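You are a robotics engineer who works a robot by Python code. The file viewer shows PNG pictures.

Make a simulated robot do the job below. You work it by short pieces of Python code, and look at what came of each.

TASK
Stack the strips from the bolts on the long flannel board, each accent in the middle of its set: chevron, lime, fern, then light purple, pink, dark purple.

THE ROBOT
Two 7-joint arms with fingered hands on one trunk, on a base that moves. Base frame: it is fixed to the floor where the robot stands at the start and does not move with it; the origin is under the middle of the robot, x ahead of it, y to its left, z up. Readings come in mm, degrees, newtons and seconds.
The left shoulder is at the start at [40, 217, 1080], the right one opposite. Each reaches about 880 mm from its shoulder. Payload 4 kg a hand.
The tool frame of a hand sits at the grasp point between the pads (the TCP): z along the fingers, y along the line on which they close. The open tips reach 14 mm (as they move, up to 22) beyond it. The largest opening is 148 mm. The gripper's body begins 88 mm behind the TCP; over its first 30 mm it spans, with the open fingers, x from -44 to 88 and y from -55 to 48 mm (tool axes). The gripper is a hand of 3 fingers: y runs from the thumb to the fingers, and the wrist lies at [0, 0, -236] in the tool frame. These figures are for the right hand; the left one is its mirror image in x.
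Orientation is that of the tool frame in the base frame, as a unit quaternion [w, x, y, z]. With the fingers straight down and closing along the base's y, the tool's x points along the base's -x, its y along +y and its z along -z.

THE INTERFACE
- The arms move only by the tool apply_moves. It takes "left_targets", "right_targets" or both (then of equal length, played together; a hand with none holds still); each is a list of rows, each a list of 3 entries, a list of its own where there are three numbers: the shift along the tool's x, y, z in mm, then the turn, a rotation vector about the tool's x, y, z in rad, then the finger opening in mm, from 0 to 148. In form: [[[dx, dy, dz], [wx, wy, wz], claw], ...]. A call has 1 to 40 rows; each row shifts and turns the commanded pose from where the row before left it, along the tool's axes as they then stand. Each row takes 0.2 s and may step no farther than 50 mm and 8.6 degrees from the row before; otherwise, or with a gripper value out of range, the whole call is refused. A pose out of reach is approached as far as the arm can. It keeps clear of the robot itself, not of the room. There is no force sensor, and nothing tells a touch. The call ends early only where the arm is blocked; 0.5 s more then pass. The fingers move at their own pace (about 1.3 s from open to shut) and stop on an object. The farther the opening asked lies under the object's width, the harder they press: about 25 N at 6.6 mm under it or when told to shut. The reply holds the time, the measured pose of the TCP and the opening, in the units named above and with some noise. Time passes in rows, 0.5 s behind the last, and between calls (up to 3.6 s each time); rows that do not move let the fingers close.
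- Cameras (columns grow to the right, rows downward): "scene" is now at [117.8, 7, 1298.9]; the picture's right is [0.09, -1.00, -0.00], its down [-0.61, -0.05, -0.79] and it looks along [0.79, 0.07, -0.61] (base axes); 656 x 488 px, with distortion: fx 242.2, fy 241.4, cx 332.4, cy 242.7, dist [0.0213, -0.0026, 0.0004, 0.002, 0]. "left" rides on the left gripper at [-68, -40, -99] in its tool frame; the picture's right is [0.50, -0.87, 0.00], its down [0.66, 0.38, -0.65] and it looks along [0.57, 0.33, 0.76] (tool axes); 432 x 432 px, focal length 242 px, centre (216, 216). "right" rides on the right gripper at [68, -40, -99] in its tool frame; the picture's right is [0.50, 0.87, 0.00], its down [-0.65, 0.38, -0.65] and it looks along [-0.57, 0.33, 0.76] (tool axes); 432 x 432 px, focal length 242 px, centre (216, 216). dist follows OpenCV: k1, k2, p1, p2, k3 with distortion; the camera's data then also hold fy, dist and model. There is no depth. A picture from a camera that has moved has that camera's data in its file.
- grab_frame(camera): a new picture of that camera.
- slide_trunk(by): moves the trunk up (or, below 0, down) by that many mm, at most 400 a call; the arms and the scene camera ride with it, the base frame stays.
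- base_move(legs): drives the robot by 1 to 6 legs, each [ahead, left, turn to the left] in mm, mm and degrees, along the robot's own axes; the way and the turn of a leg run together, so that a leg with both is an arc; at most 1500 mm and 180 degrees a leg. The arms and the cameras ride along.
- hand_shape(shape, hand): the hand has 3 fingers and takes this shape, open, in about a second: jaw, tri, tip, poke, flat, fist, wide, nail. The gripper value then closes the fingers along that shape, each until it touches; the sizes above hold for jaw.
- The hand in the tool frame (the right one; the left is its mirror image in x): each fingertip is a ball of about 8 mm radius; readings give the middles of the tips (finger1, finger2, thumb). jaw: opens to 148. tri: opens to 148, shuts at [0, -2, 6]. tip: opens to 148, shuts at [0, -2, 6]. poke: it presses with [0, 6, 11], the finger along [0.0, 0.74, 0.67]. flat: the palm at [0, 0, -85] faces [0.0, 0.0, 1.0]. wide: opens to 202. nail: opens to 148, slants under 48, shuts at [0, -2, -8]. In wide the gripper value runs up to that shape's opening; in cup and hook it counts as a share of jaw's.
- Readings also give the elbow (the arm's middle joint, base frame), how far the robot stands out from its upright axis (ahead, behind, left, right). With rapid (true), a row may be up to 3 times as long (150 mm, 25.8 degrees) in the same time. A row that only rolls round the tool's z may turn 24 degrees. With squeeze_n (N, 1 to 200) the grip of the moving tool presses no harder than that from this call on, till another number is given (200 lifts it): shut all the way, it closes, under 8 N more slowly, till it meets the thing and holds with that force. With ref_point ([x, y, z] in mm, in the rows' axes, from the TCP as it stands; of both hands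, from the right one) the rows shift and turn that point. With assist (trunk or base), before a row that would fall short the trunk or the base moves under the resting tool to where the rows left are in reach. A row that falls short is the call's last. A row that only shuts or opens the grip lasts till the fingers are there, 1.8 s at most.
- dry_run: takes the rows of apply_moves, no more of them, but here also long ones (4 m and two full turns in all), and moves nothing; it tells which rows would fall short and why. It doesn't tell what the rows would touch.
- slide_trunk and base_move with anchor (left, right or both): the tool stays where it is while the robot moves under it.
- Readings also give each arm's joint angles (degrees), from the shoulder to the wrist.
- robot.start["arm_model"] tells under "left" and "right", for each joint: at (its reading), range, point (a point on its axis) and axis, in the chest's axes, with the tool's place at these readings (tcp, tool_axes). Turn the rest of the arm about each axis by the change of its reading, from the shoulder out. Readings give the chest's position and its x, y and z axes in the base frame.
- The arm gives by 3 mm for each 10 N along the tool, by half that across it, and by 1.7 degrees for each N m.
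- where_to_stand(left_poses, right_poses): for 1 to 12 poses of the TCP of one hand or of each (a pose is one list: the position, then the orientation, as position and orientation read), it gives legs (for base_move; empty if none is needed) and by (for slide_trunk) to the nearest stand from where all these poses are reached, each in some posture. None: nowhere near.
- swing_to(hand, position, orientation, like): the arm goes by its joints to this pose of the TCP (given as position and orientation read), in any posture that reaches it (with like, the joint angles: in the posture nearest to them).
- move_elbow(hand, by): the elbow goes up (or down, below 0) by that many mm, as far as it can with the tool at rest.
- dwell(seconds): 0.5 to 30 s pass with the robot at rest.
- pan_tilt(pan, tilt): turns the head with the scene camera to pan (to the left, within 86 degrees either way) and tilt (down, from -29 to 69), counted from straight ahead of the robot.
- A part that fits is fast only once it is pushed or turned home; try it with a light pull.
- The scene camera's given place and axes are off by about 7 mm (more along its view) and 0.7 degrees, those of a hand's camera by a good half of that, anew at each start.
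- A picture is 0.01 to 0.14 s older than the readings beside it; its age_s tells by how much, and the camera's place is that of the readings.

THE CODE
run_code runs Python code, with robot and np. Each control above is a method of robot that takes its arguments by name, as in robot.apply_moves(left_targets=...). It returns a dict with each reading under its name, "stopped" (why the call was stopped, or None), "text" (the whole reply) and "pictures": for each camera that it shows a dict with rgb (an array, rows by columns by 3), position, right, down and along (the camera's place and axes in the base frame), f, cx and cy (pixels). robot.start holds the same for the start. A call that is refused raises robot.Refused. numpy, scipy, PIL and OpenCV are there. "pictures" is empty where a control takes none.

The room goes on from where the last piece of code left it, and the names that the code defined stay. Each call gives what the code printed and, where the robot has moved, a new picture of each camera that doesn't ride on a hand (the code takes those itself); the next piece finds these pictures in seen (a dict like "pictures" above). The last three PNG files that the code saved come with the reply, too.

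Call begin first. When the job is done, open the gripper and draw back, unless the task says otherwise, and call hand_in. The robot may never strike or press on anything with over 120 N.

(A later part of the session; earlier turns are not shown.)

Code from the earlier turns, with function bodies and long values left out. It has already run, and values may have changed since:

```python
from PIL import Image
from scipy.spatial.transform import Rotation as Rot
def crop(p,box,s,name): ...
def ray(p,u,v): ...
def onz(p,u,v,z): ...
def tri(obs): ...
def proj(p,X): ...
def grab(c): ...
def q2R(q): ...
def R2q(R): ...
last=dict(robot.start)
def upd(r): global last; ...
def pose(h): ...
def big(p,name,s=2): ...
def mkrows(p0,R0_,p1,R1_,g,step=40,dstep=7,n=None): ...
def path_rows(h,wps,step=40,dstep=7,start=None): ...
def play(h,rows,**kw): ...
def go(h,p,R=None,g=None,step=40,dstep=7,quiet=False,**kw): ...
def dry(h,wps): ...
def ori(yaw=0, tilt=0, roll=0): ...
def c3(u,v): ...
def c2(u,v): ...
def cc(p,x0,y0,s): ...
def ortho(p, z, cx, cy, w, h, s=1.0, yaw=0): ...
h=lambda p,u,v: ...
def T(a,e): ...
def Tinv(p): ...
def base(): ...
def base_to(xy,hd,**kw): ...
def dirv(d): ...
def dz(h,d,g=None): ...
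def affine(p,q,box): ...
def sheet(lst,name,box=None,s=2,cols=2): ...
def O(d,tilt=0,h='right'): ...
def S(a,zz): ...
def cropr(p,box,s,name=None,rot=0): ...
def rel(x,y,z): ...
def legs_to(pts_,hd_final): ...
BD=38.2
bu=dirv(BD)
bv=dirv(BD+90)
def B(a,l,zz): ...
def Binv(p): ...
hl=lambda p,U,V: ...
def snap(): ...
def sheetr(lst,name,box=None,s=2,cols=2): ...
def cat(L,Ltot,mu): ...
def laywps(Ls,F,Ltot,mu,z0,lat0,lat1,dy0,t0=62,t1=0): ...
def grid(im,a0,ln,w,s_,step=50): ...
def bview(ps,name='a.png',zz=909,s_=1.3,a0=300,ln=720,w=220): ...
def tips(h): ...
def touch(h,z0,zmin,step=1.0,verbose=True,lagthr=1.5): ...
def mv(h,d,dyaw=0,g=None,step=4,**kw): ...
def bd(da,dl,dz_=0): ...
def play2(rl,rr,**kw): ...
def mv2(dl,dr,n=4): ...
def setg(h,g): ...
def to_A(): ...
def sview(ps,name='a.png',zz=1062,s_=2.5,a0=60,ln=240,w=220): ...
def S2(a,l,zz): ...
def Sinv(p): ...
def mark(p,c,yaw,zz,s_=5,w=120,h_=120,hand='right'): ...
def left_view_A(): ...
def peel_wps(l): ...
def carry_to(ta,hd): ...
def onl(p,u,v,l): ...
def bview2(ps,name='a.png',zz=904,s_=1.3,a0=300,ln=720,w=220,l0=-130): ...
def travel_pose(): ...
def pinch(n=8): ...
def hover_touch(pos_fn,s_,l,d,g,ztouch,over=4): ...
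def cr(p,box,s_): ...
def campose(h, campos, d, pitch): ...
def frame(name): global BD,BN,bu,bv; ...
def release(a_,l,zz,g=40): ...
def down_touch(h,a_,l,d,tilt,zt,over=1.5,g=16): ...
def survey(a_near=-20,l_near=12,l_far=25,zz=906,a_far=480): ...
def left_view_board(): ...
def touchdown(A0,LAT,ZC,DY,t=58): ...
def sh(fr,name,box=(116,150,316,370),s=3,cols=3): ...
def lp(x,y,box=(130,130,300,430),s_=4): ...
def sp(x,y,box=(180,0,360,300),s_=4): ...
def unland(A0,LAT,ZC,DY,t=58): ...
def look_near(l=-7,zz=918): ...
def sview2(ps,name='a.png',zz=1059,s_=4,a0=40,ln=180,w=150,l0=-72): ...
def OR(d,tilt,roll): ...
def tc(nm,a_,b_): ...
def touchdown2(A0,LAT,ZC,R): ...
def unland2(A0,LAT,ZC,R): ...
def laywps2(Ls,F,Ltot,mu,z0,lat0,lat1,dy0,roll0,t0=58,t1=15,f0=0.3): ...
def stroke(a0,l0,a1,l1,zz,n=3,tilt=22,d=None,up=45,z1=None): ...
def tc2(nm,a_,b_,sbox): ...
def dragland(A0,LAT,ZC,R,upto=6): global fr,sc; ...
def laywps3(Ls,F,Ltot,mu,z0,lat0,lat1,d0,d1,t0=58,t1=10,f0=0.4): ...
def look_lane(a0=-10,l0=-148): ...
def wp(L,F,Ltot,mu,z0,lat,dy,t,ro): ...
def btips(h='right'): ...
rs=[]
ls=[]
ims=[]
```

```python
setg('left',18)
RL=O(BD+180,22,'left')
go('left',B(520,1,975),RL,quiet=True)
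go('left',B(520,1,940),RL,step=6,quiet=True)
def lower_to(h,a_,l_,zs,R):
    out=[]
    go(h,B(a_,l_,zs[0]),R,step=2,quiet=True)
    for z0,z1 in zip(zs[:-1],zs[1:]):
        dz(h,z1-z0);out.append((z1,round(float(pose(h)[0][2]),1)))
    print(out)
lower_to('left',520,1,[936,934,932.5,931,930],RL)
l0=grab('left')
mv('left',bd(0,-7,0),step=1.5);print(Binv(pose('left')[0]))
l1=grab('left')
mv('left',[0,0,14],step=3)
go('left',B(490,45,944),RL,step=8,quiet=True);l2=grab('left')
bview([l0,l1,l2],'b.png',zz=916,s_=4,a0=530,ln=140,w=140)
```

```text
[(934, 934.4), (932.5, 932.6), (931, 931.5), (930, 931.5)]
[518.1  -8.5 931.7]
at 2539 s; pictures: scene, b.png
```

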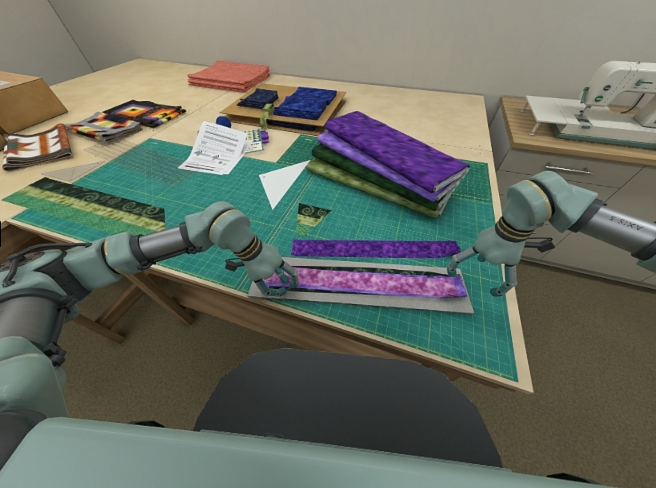

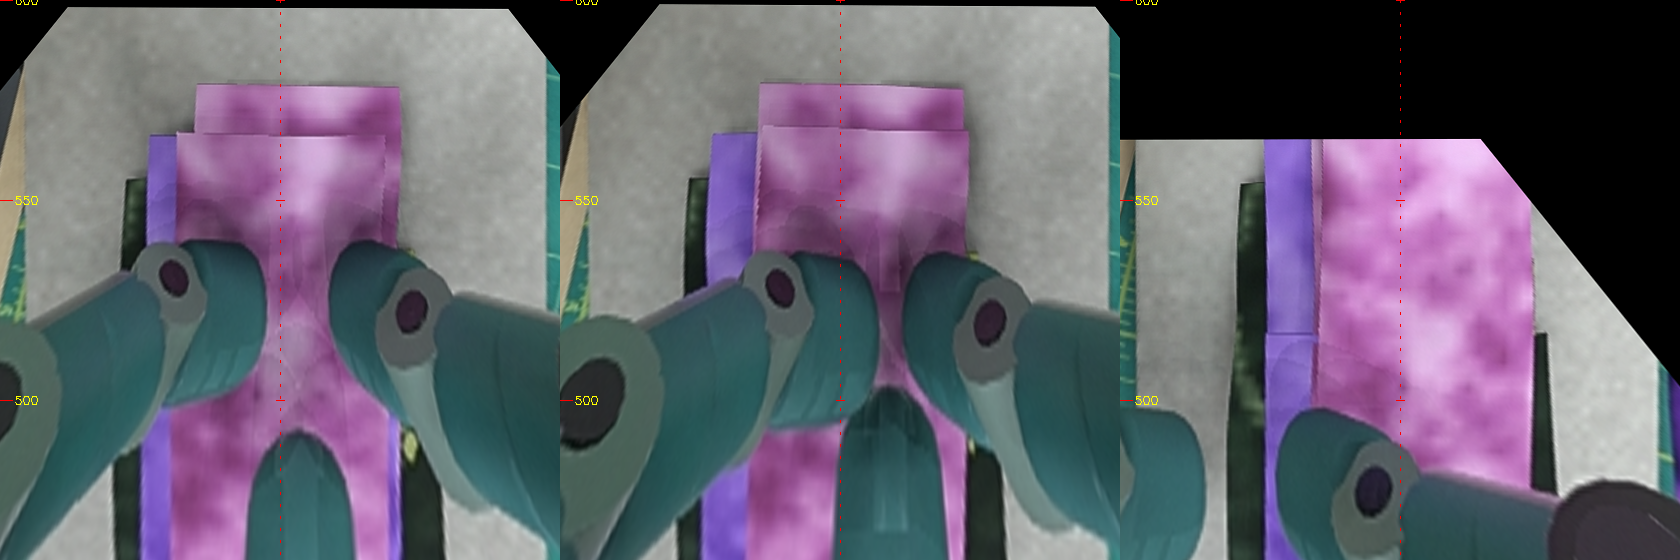

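```python
play('right',path_rows('right',[(B(-40,40,1020),O(BD-40,20),148),(B(40,70,985),O(BD-78,33),148)]))
r0=grab('right')
play('left',[[[0,0,0],[0,0,0],0]],squeeze_n=15)
bu3=np.array([bu[0],bu[1],0.]);bv3=np.array([bv[0],bv[1],0.])
RL2=Rot.from_rotvec(bu3*np.radians(12))*O(BD+180,25,'left')
go('left',B(495,40,938),RL2,step=4,quiet=True);print(btips('left'))
l1=grab('left')
bview([l1],'b.png',zz=916,s_=6,a0=510,ln=120,w=140)
sh([l1],'a.png',box=(116,180,316,360),s=5,cols=1)
```

```text
[array([496.1,  45.4, 935.5]), array([486.7,  40.4, 937.6]), array([495.4,  35. , 932.8])]
at 2545 s; pictures: scene, b.png, a.png
```

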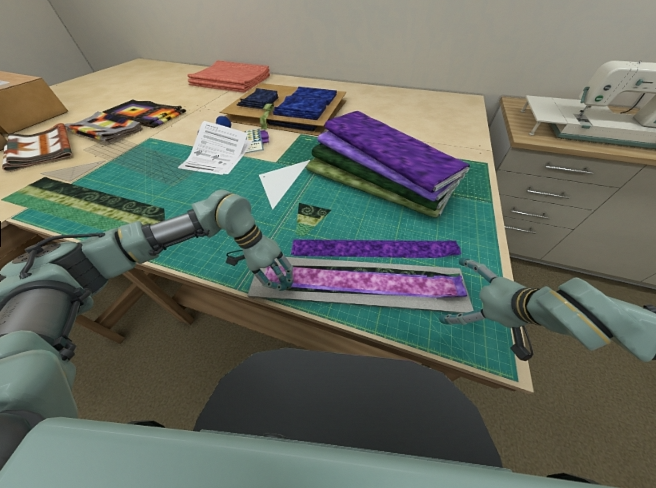

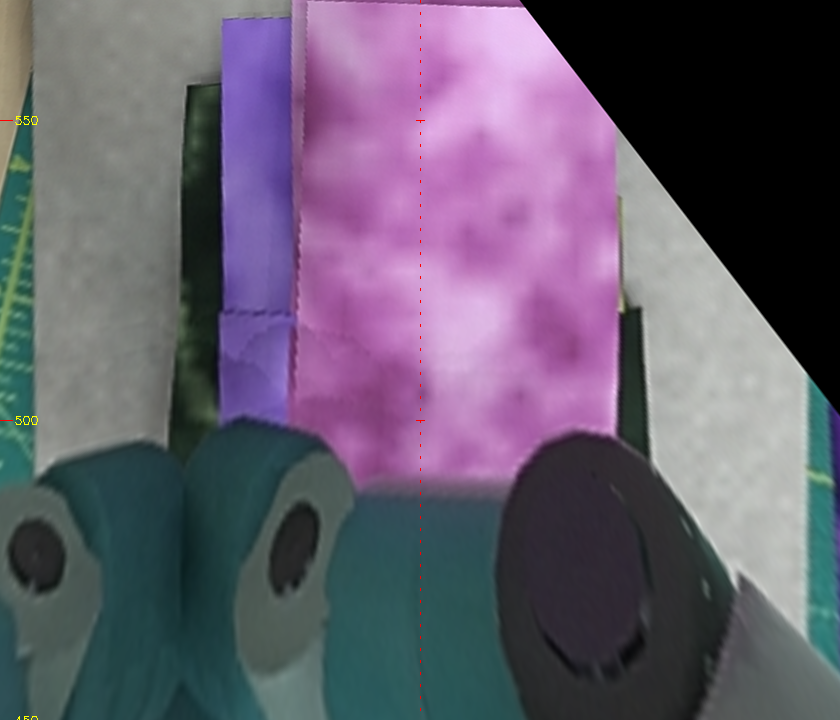

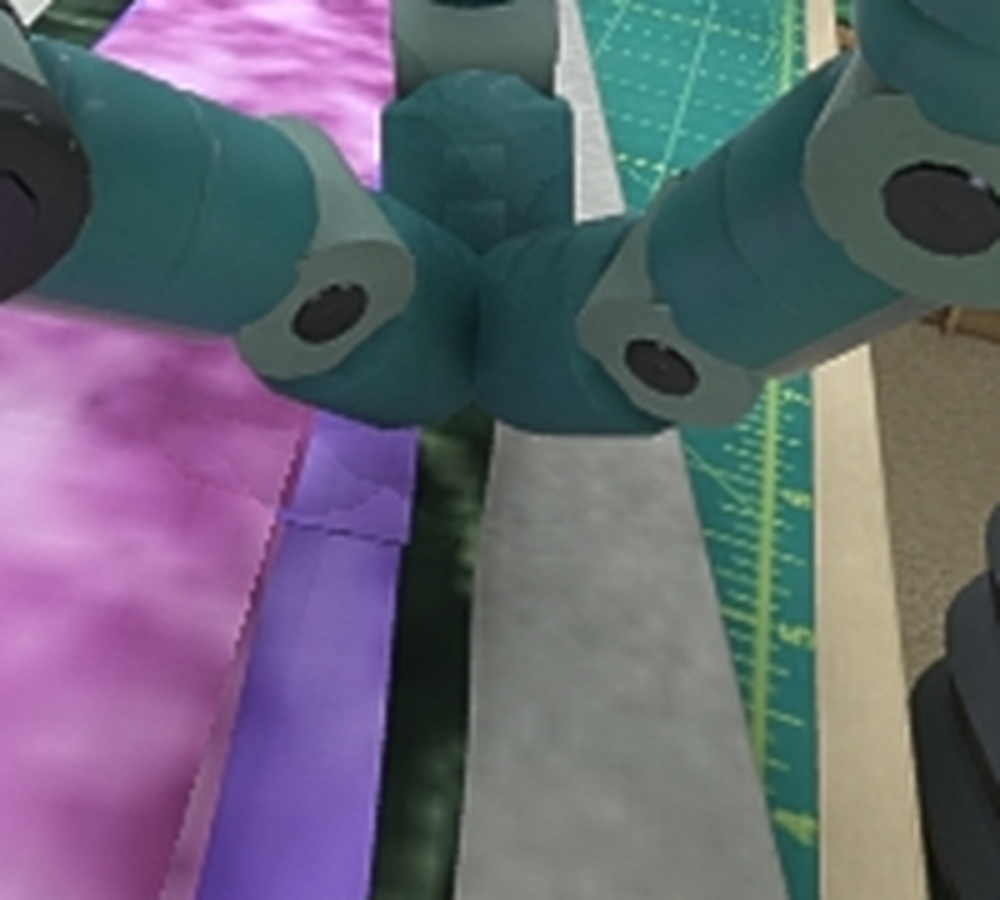

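```python
lower_to('left',495,38.5,[934,932,930.5,929,927.5,926.3],RL2);print(btips('left'))
l0=grab('left')
mv('left',bd(8,0,0),step=1.5);print(Binv(pose('left')[0]))
l1=grab('left');r1=grab('right')
bview([l0,l1],'b.png',zz=914,s_=6,a0=530,ln=110,w=140)
sh([r0,r1],'a.png',box=(166,210,306,310),s=6,cols=2)
```

```text
[(932, 930.1), (930.5, 929.6), (929, 928.5), (927.5, 927.1), (926.3, 926.9)]
[array([497.3,  47.5, 921.2]), array([487.6,  41. , 924. ]), array([496.3,  36.5, 919.5])]
[502.9  38.3 926.7]
at 2550 s; pictures: scene, b.png, a.png
```

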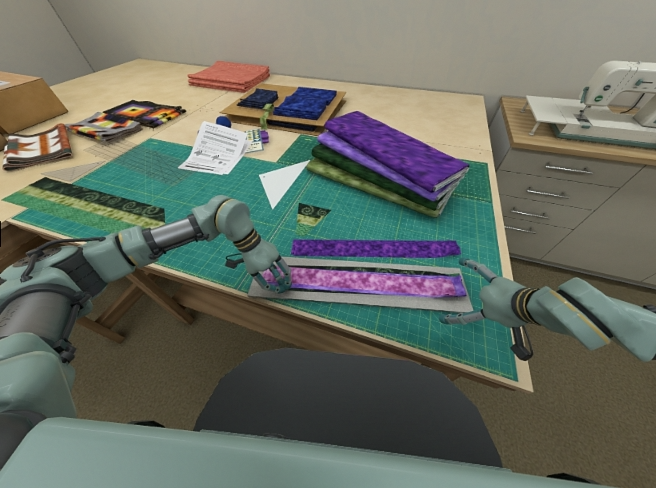

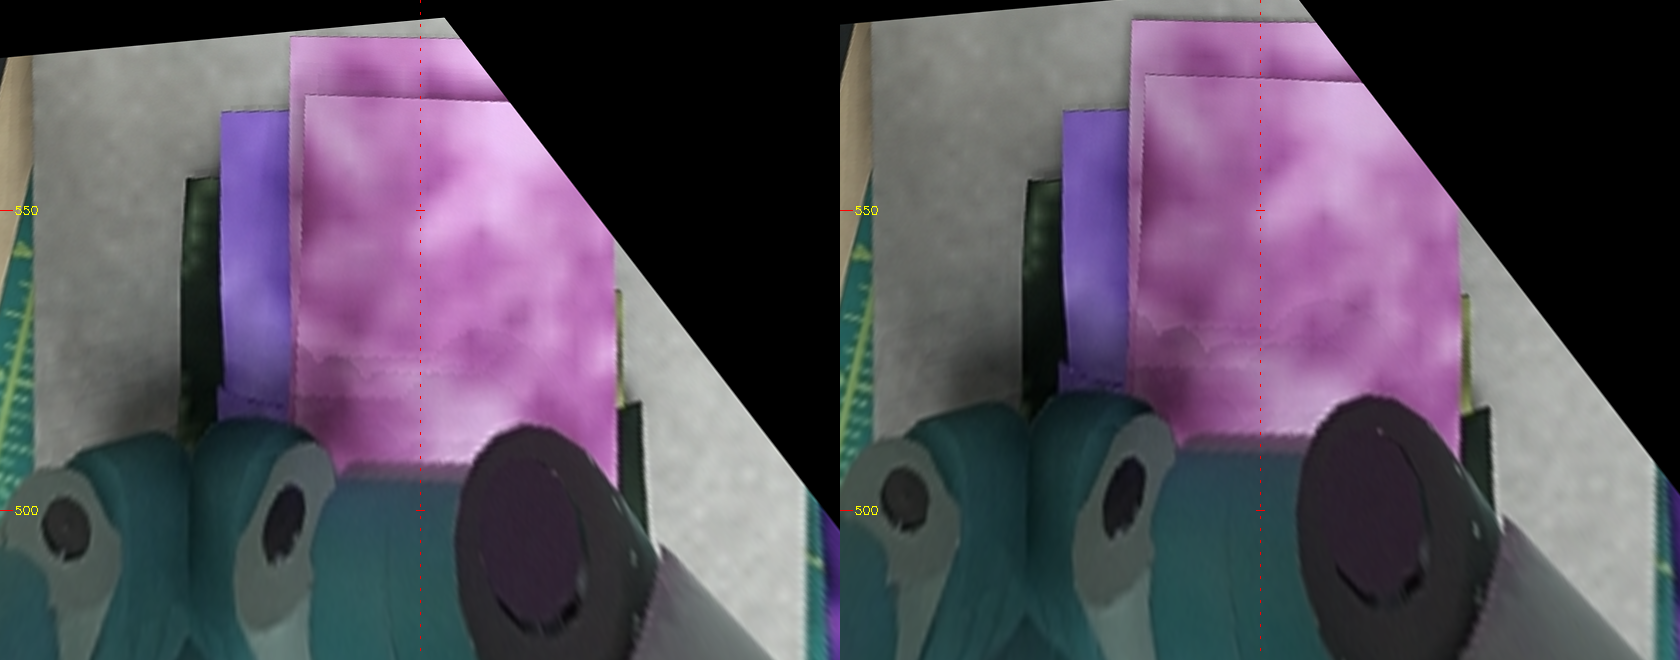

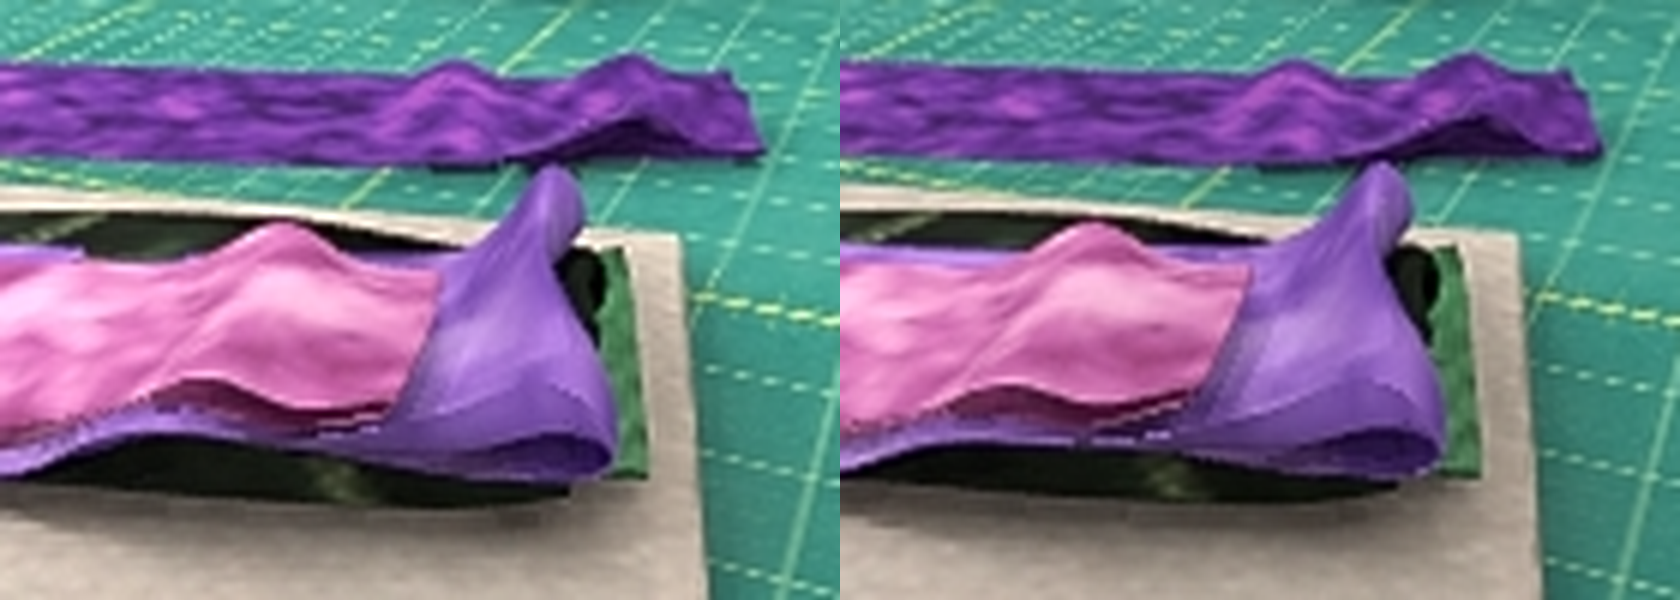

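```python
ls=[];rs=[]
for k in range(3):
    mv('left',bd(9,0,-0.2),step=1.5);print(Binv(pose('left')[0]))
    ls.append(grab('left'));rs.append(grab('right'))
bview(ls,'b.png',zz=914,s_=4,a0=560,ln=120,w=140)
sh(rs,'a.png',box=(156,210,306,310),s=4,cols=3)
```

```text
[509.8  37.2 927.2]
[518.8  37.7 926.7]
[529.   38.7 925.9]
at 2555 s; pictures: scene, b.png, a.png
```

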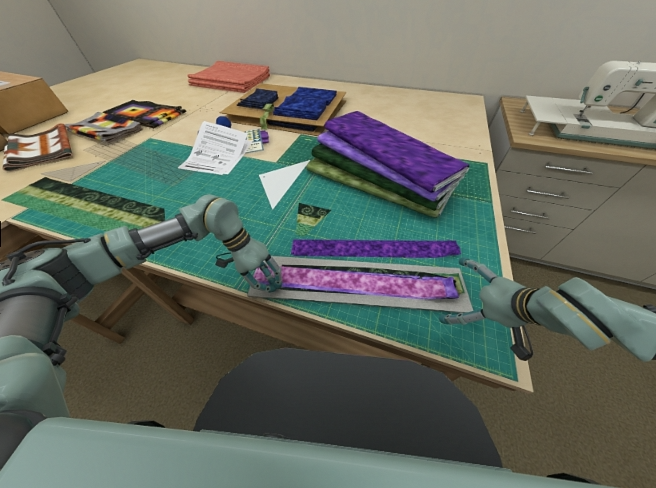

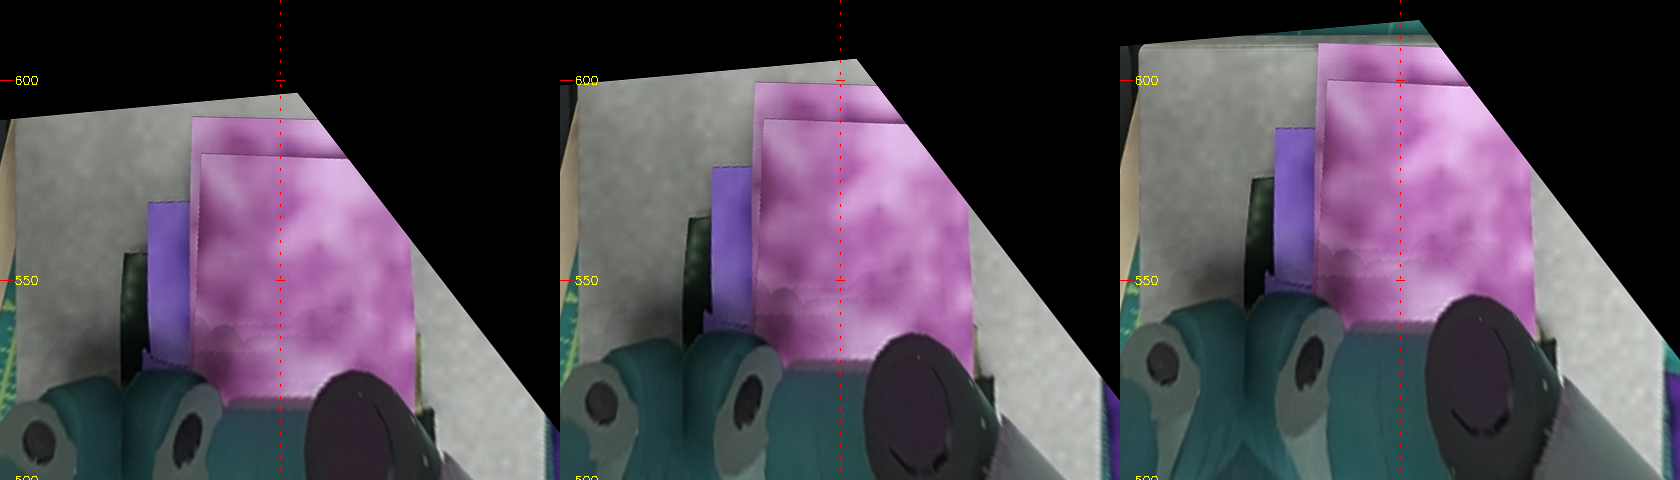

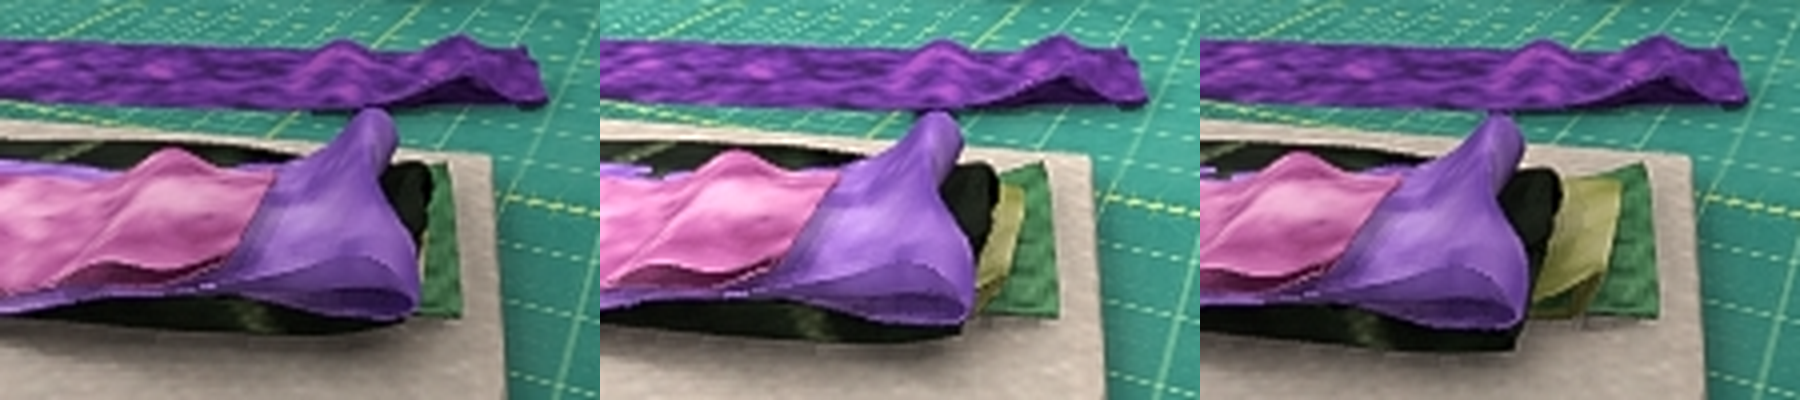

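```python
mv('left',[0,0,15],step=3)
play('left',[[[0,0,0],[0,0,0],100]],squeeze_n=200)
go('left',B(560,5,990),O(BD+180,-5,'left'),quiet=True);lf=grab('left')
bview([lf],'c.png',zz=913,s_=5,a0=540,ln=170,w=150)
play('right',path_rows('right',[(B(-20,50,1020),O(BD-40,22),120),(B(-20,-2,990),O(BD,20),95)]))
go('right',B(-10,-2,972),O(BD,20),g=95,step=12,quiet=True);a=grab('right')
go('right',B(25,-2,990),O(BD,0),quiet=True);b=grab('right')
sh([a,b],'a.png',box=(116,130,316,330),s=4,cols=2)
bview([a,b],'b.png',zz=920,s_=4,a0=70,ln=200,w=150)
```

```text
at 2564 s; pictures: scene, c.png, a.png, b.png
```

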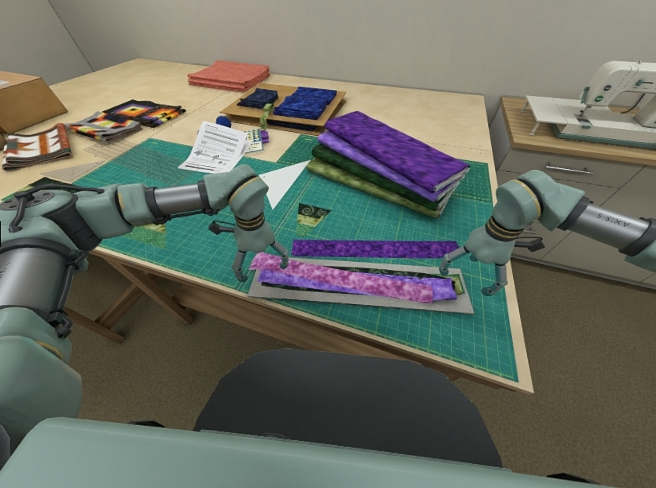

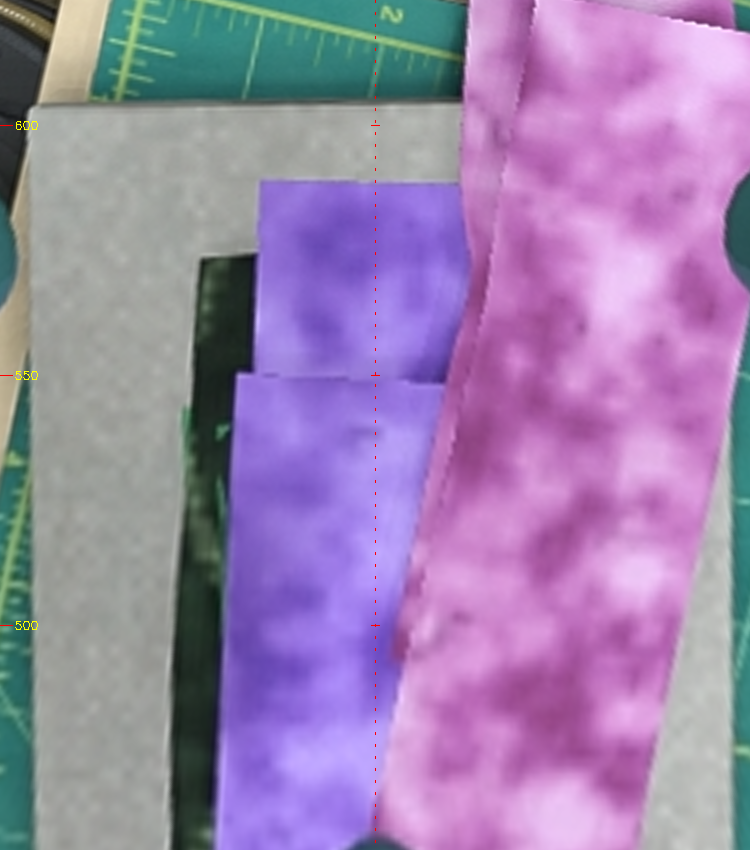

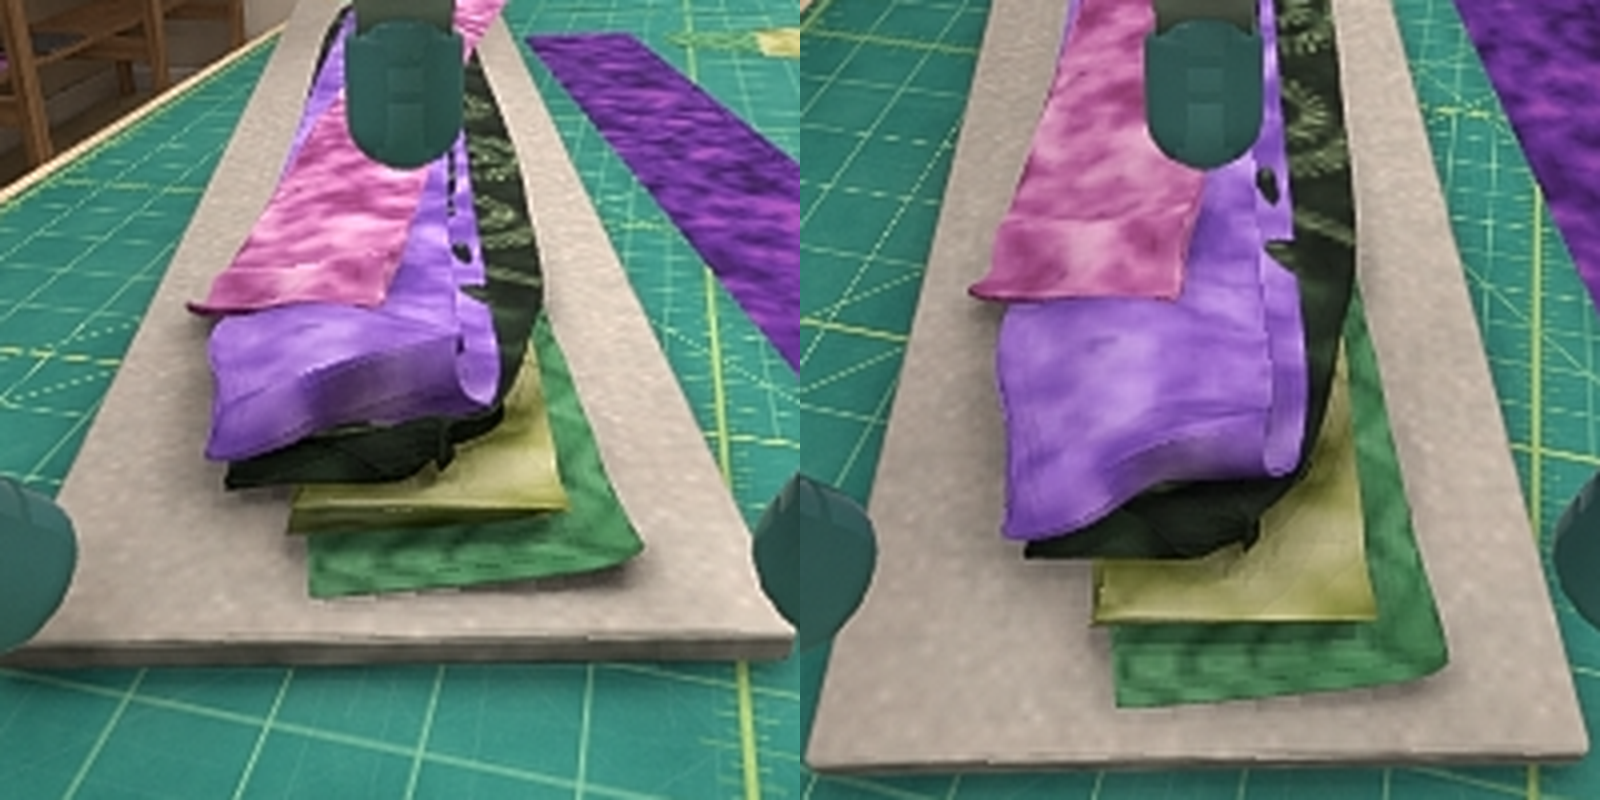

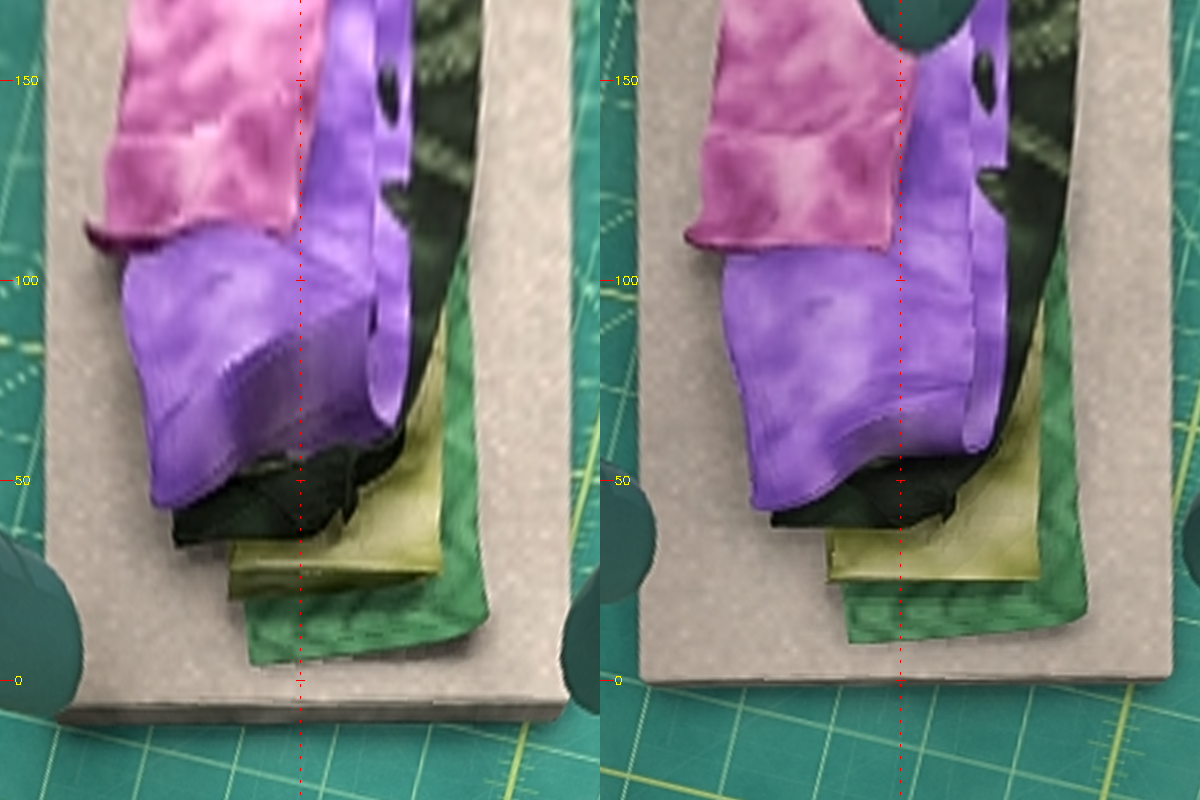

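```python
l=grab('left');s=grab('scene');r_=grab('right')
print(Binv(pose('left')[0]),btips('left'),last['left_opening'])
sh([l,r_],'a.png',box=(0,0,432,432),s=2,cols=2)
crop(s,(200,190,480,330),6,'b.png')
```

```text
[561.2   4.  980.7] [array([589.9,  54.5, 978.4]), array([503.8,   4.3, 969.7]), array([591.4, -46.6, 975.7])] 103.5
at 2564 s; pictures: a.png, b.png
```

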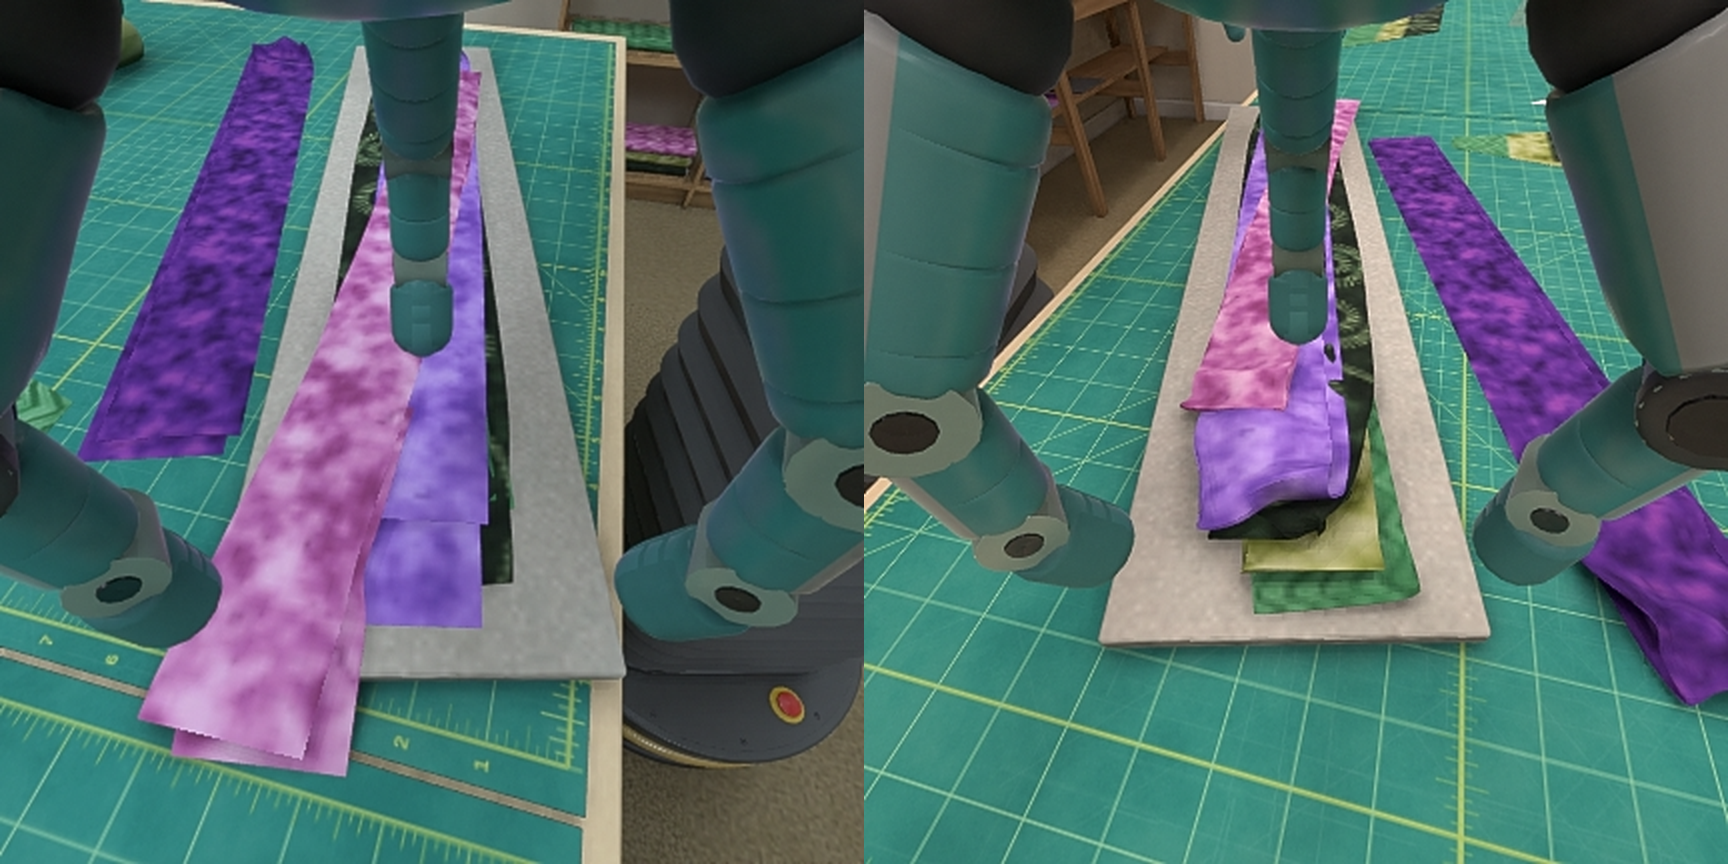

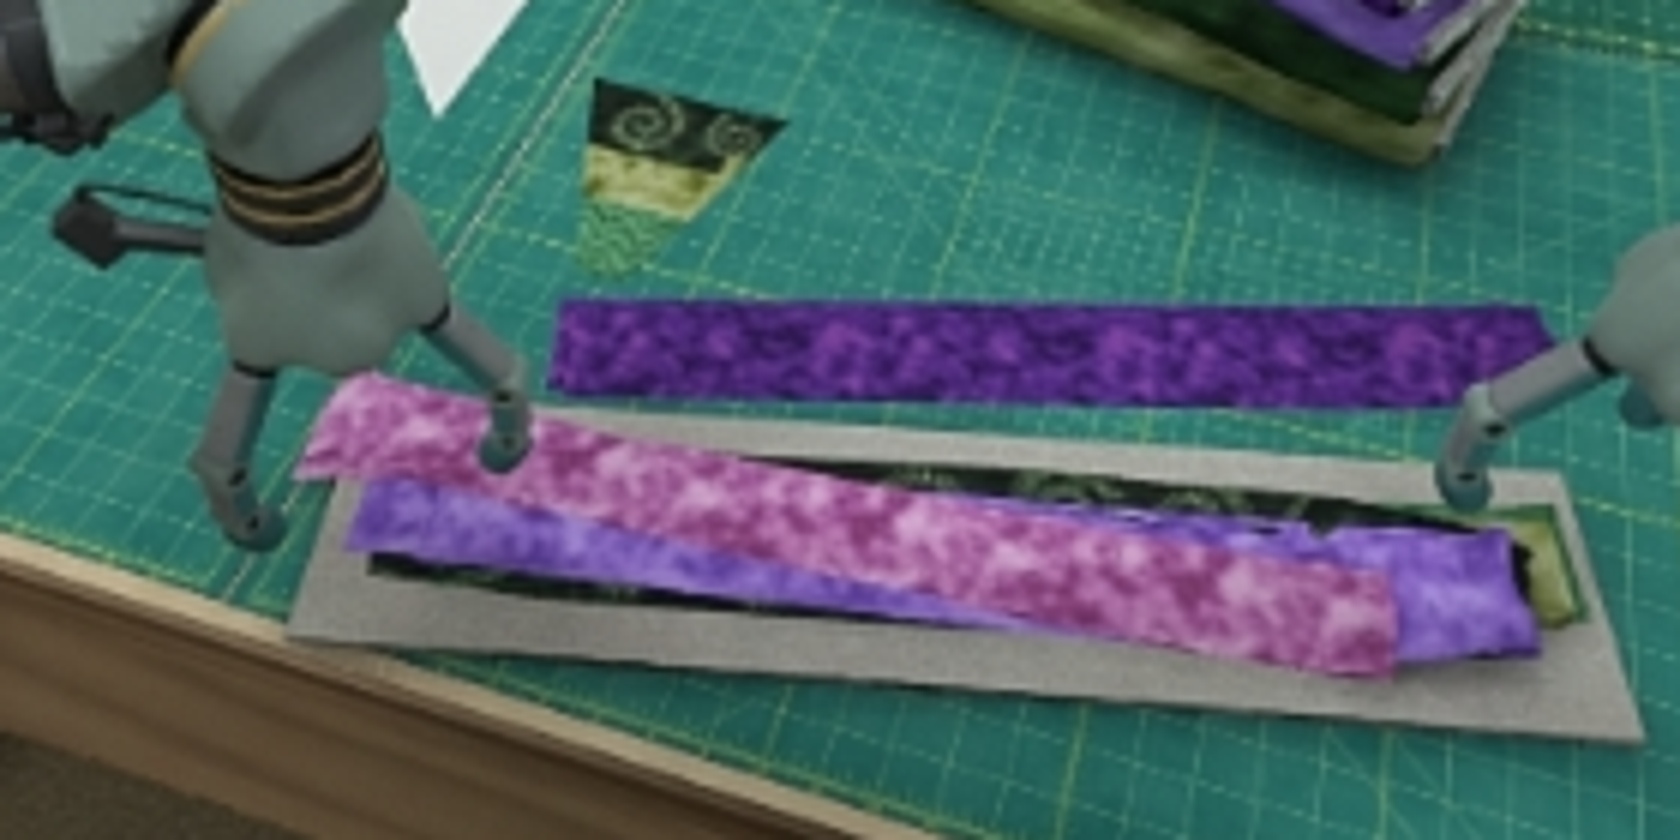

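```python
go('left',B(560,10,1010),O(BD+180,10,'left'),quiet=True)
play('left',[[[0,0,0],[0,0,0],0]],squeeze_n=15)
RT=O(BD,-20)
go('right',B(25,-24,1015),RT,g=120,quiet=True);setg('right',120)
def tip_to(h,i,target,R,step=4):
    t=np.array(last[h+'_fingertips'][i]);go(h,B(*target)-R.apply(t),R,step=step,quiet=True)
print(btips())
tip_to('right',1,(102,-24,945),RT);print(btips(),Binv(pose('right')[0]))
a=grab('right');sh([a],'a.png',box=(116,130,316,330),s=5,cols=1)
bview([a],'b.png',zz=917,s_=5,a0=90,ln=160,w=150)
```

```text
[array([ -10. ,   33.6, 1020.8]), array([ 84.7, -23.9, 986.4]), array([ -10.1,  -83.5, 1021.4])]
[array([  8.1,  34.8, 977.1]), array([102.3, -23.8, 943.2]), array([  7. , -82.2, 978.5])] [ 41.3 -23.7 972. ]
at 2575 s; pictures: scene, a.png, b.png
```

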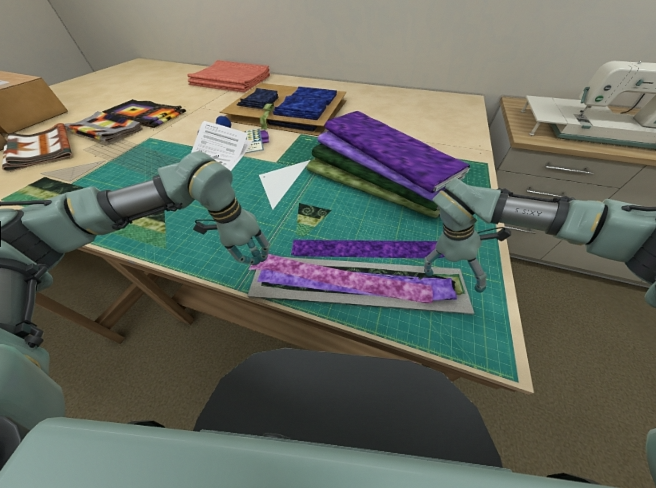

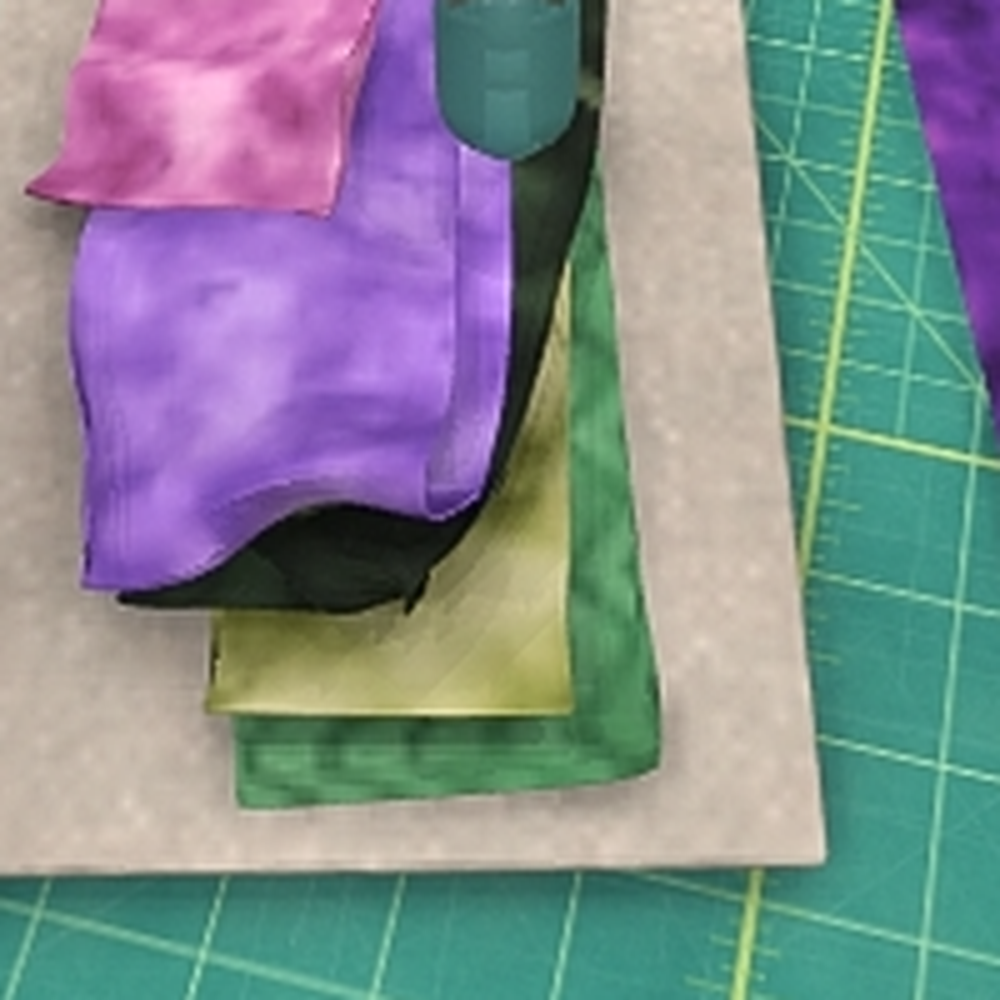

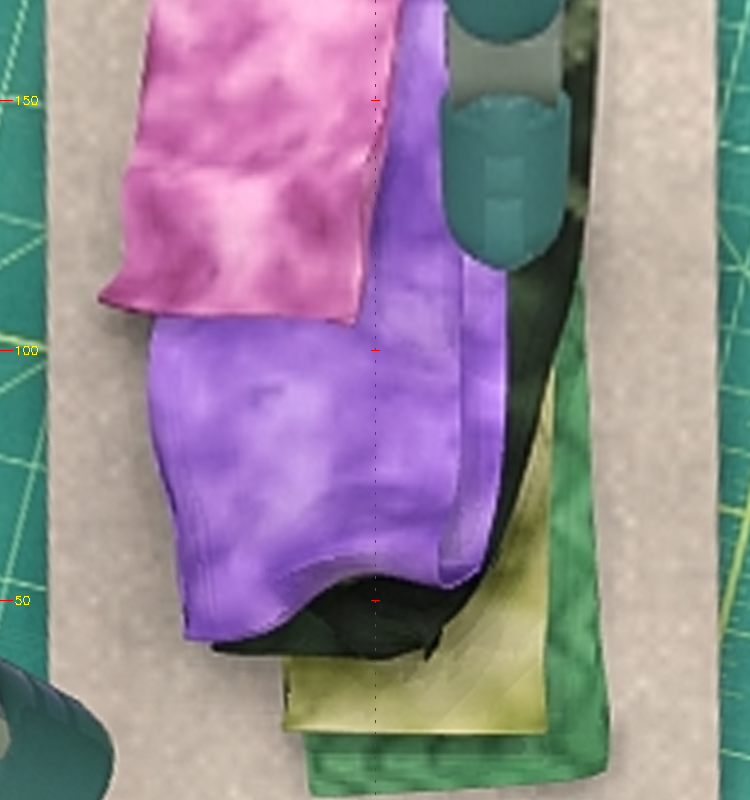

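```python
tip_to('right',1,(102,-22,930),RT,step=3);print(btips()[1])
out=[]
for k in range(6):
    dz('right',-1.5);out.append(round(float(btips()[1][2]),1))
print(out)
a=grab('right')
RL=O(BD+180,22,'left')
go('left',B(522,14,950),RL,step=12,quiet=True);l=grab('left');print(btips('left'))
sh([a,l],'a.png',box=(116,130,316,330),s=4,cols=2)
bview([l],'b.png',zz=914,s_=5,a0=530,ln=140,w=150)
```

```text
[103.  -21.2 930.5]
[929.7, 928.4, 927.5, 926.7, 924.4, 922.3]
[array([522.5,  22.2, 945. ]), array([514.6,  15.3, 948.7]), array([523.6,  10.3, 944.6])]
at 2581 s; pictures: scene, a.png, b.png
```

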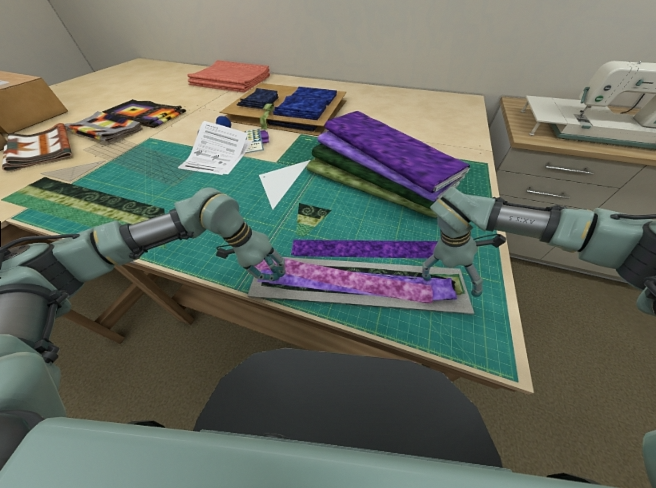

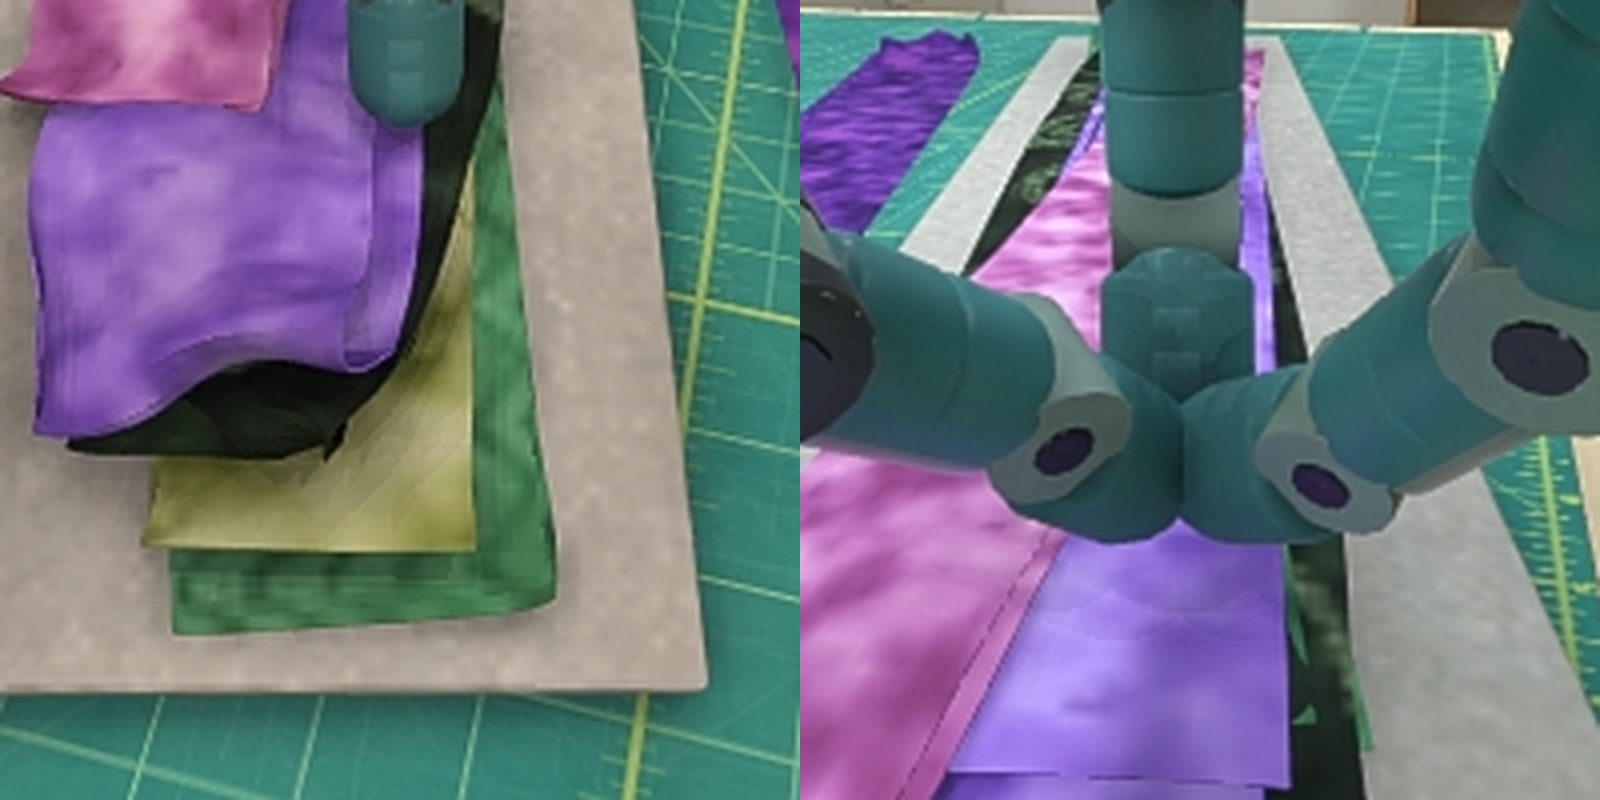

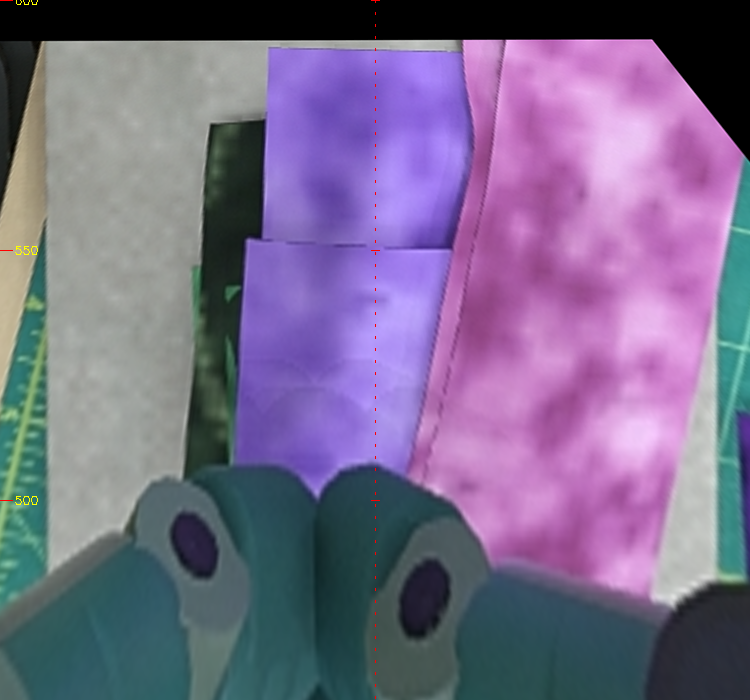

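```python
out=[]
for k in range(2):
    dz('right',-1.5);out.append(round(float(btips()[1][2]),1))
print(out,Binv(pose('right')[0]),last['right_opening'])
lower_to('left',522,14,[936,933,931,929.5,928,927],RL);print(btips('left'))
l0=grab('left');r0=grab('right')
mv('left',bd(8,0,0),step=1.5);print(Binv(pose('left')[0]))
l1=grab('left');r1=grab('right')
bview([l0,l1],'b.png',zz=913,s_=5,a0=560,ln=110,w=140)
sh([r0,r1],'a.png',box=(116,130,276,300),s=5,cols=2)
```

```text
[921.4, 921.5] [ 41.5 -21.7 949.6] 119.0
[(933, 934.1), (931, 931.5), (929.5, 930.7), (928, 929.5), (927, 929.2)]
[array([520.8,  18.9, 922.5]), array([513.6,  14.3, 925.8]), array([522.6,   9.3, 921.8])]
[528.4  14.  928.1]
at 2589 s; pictures: scene, b.png, a.png
```

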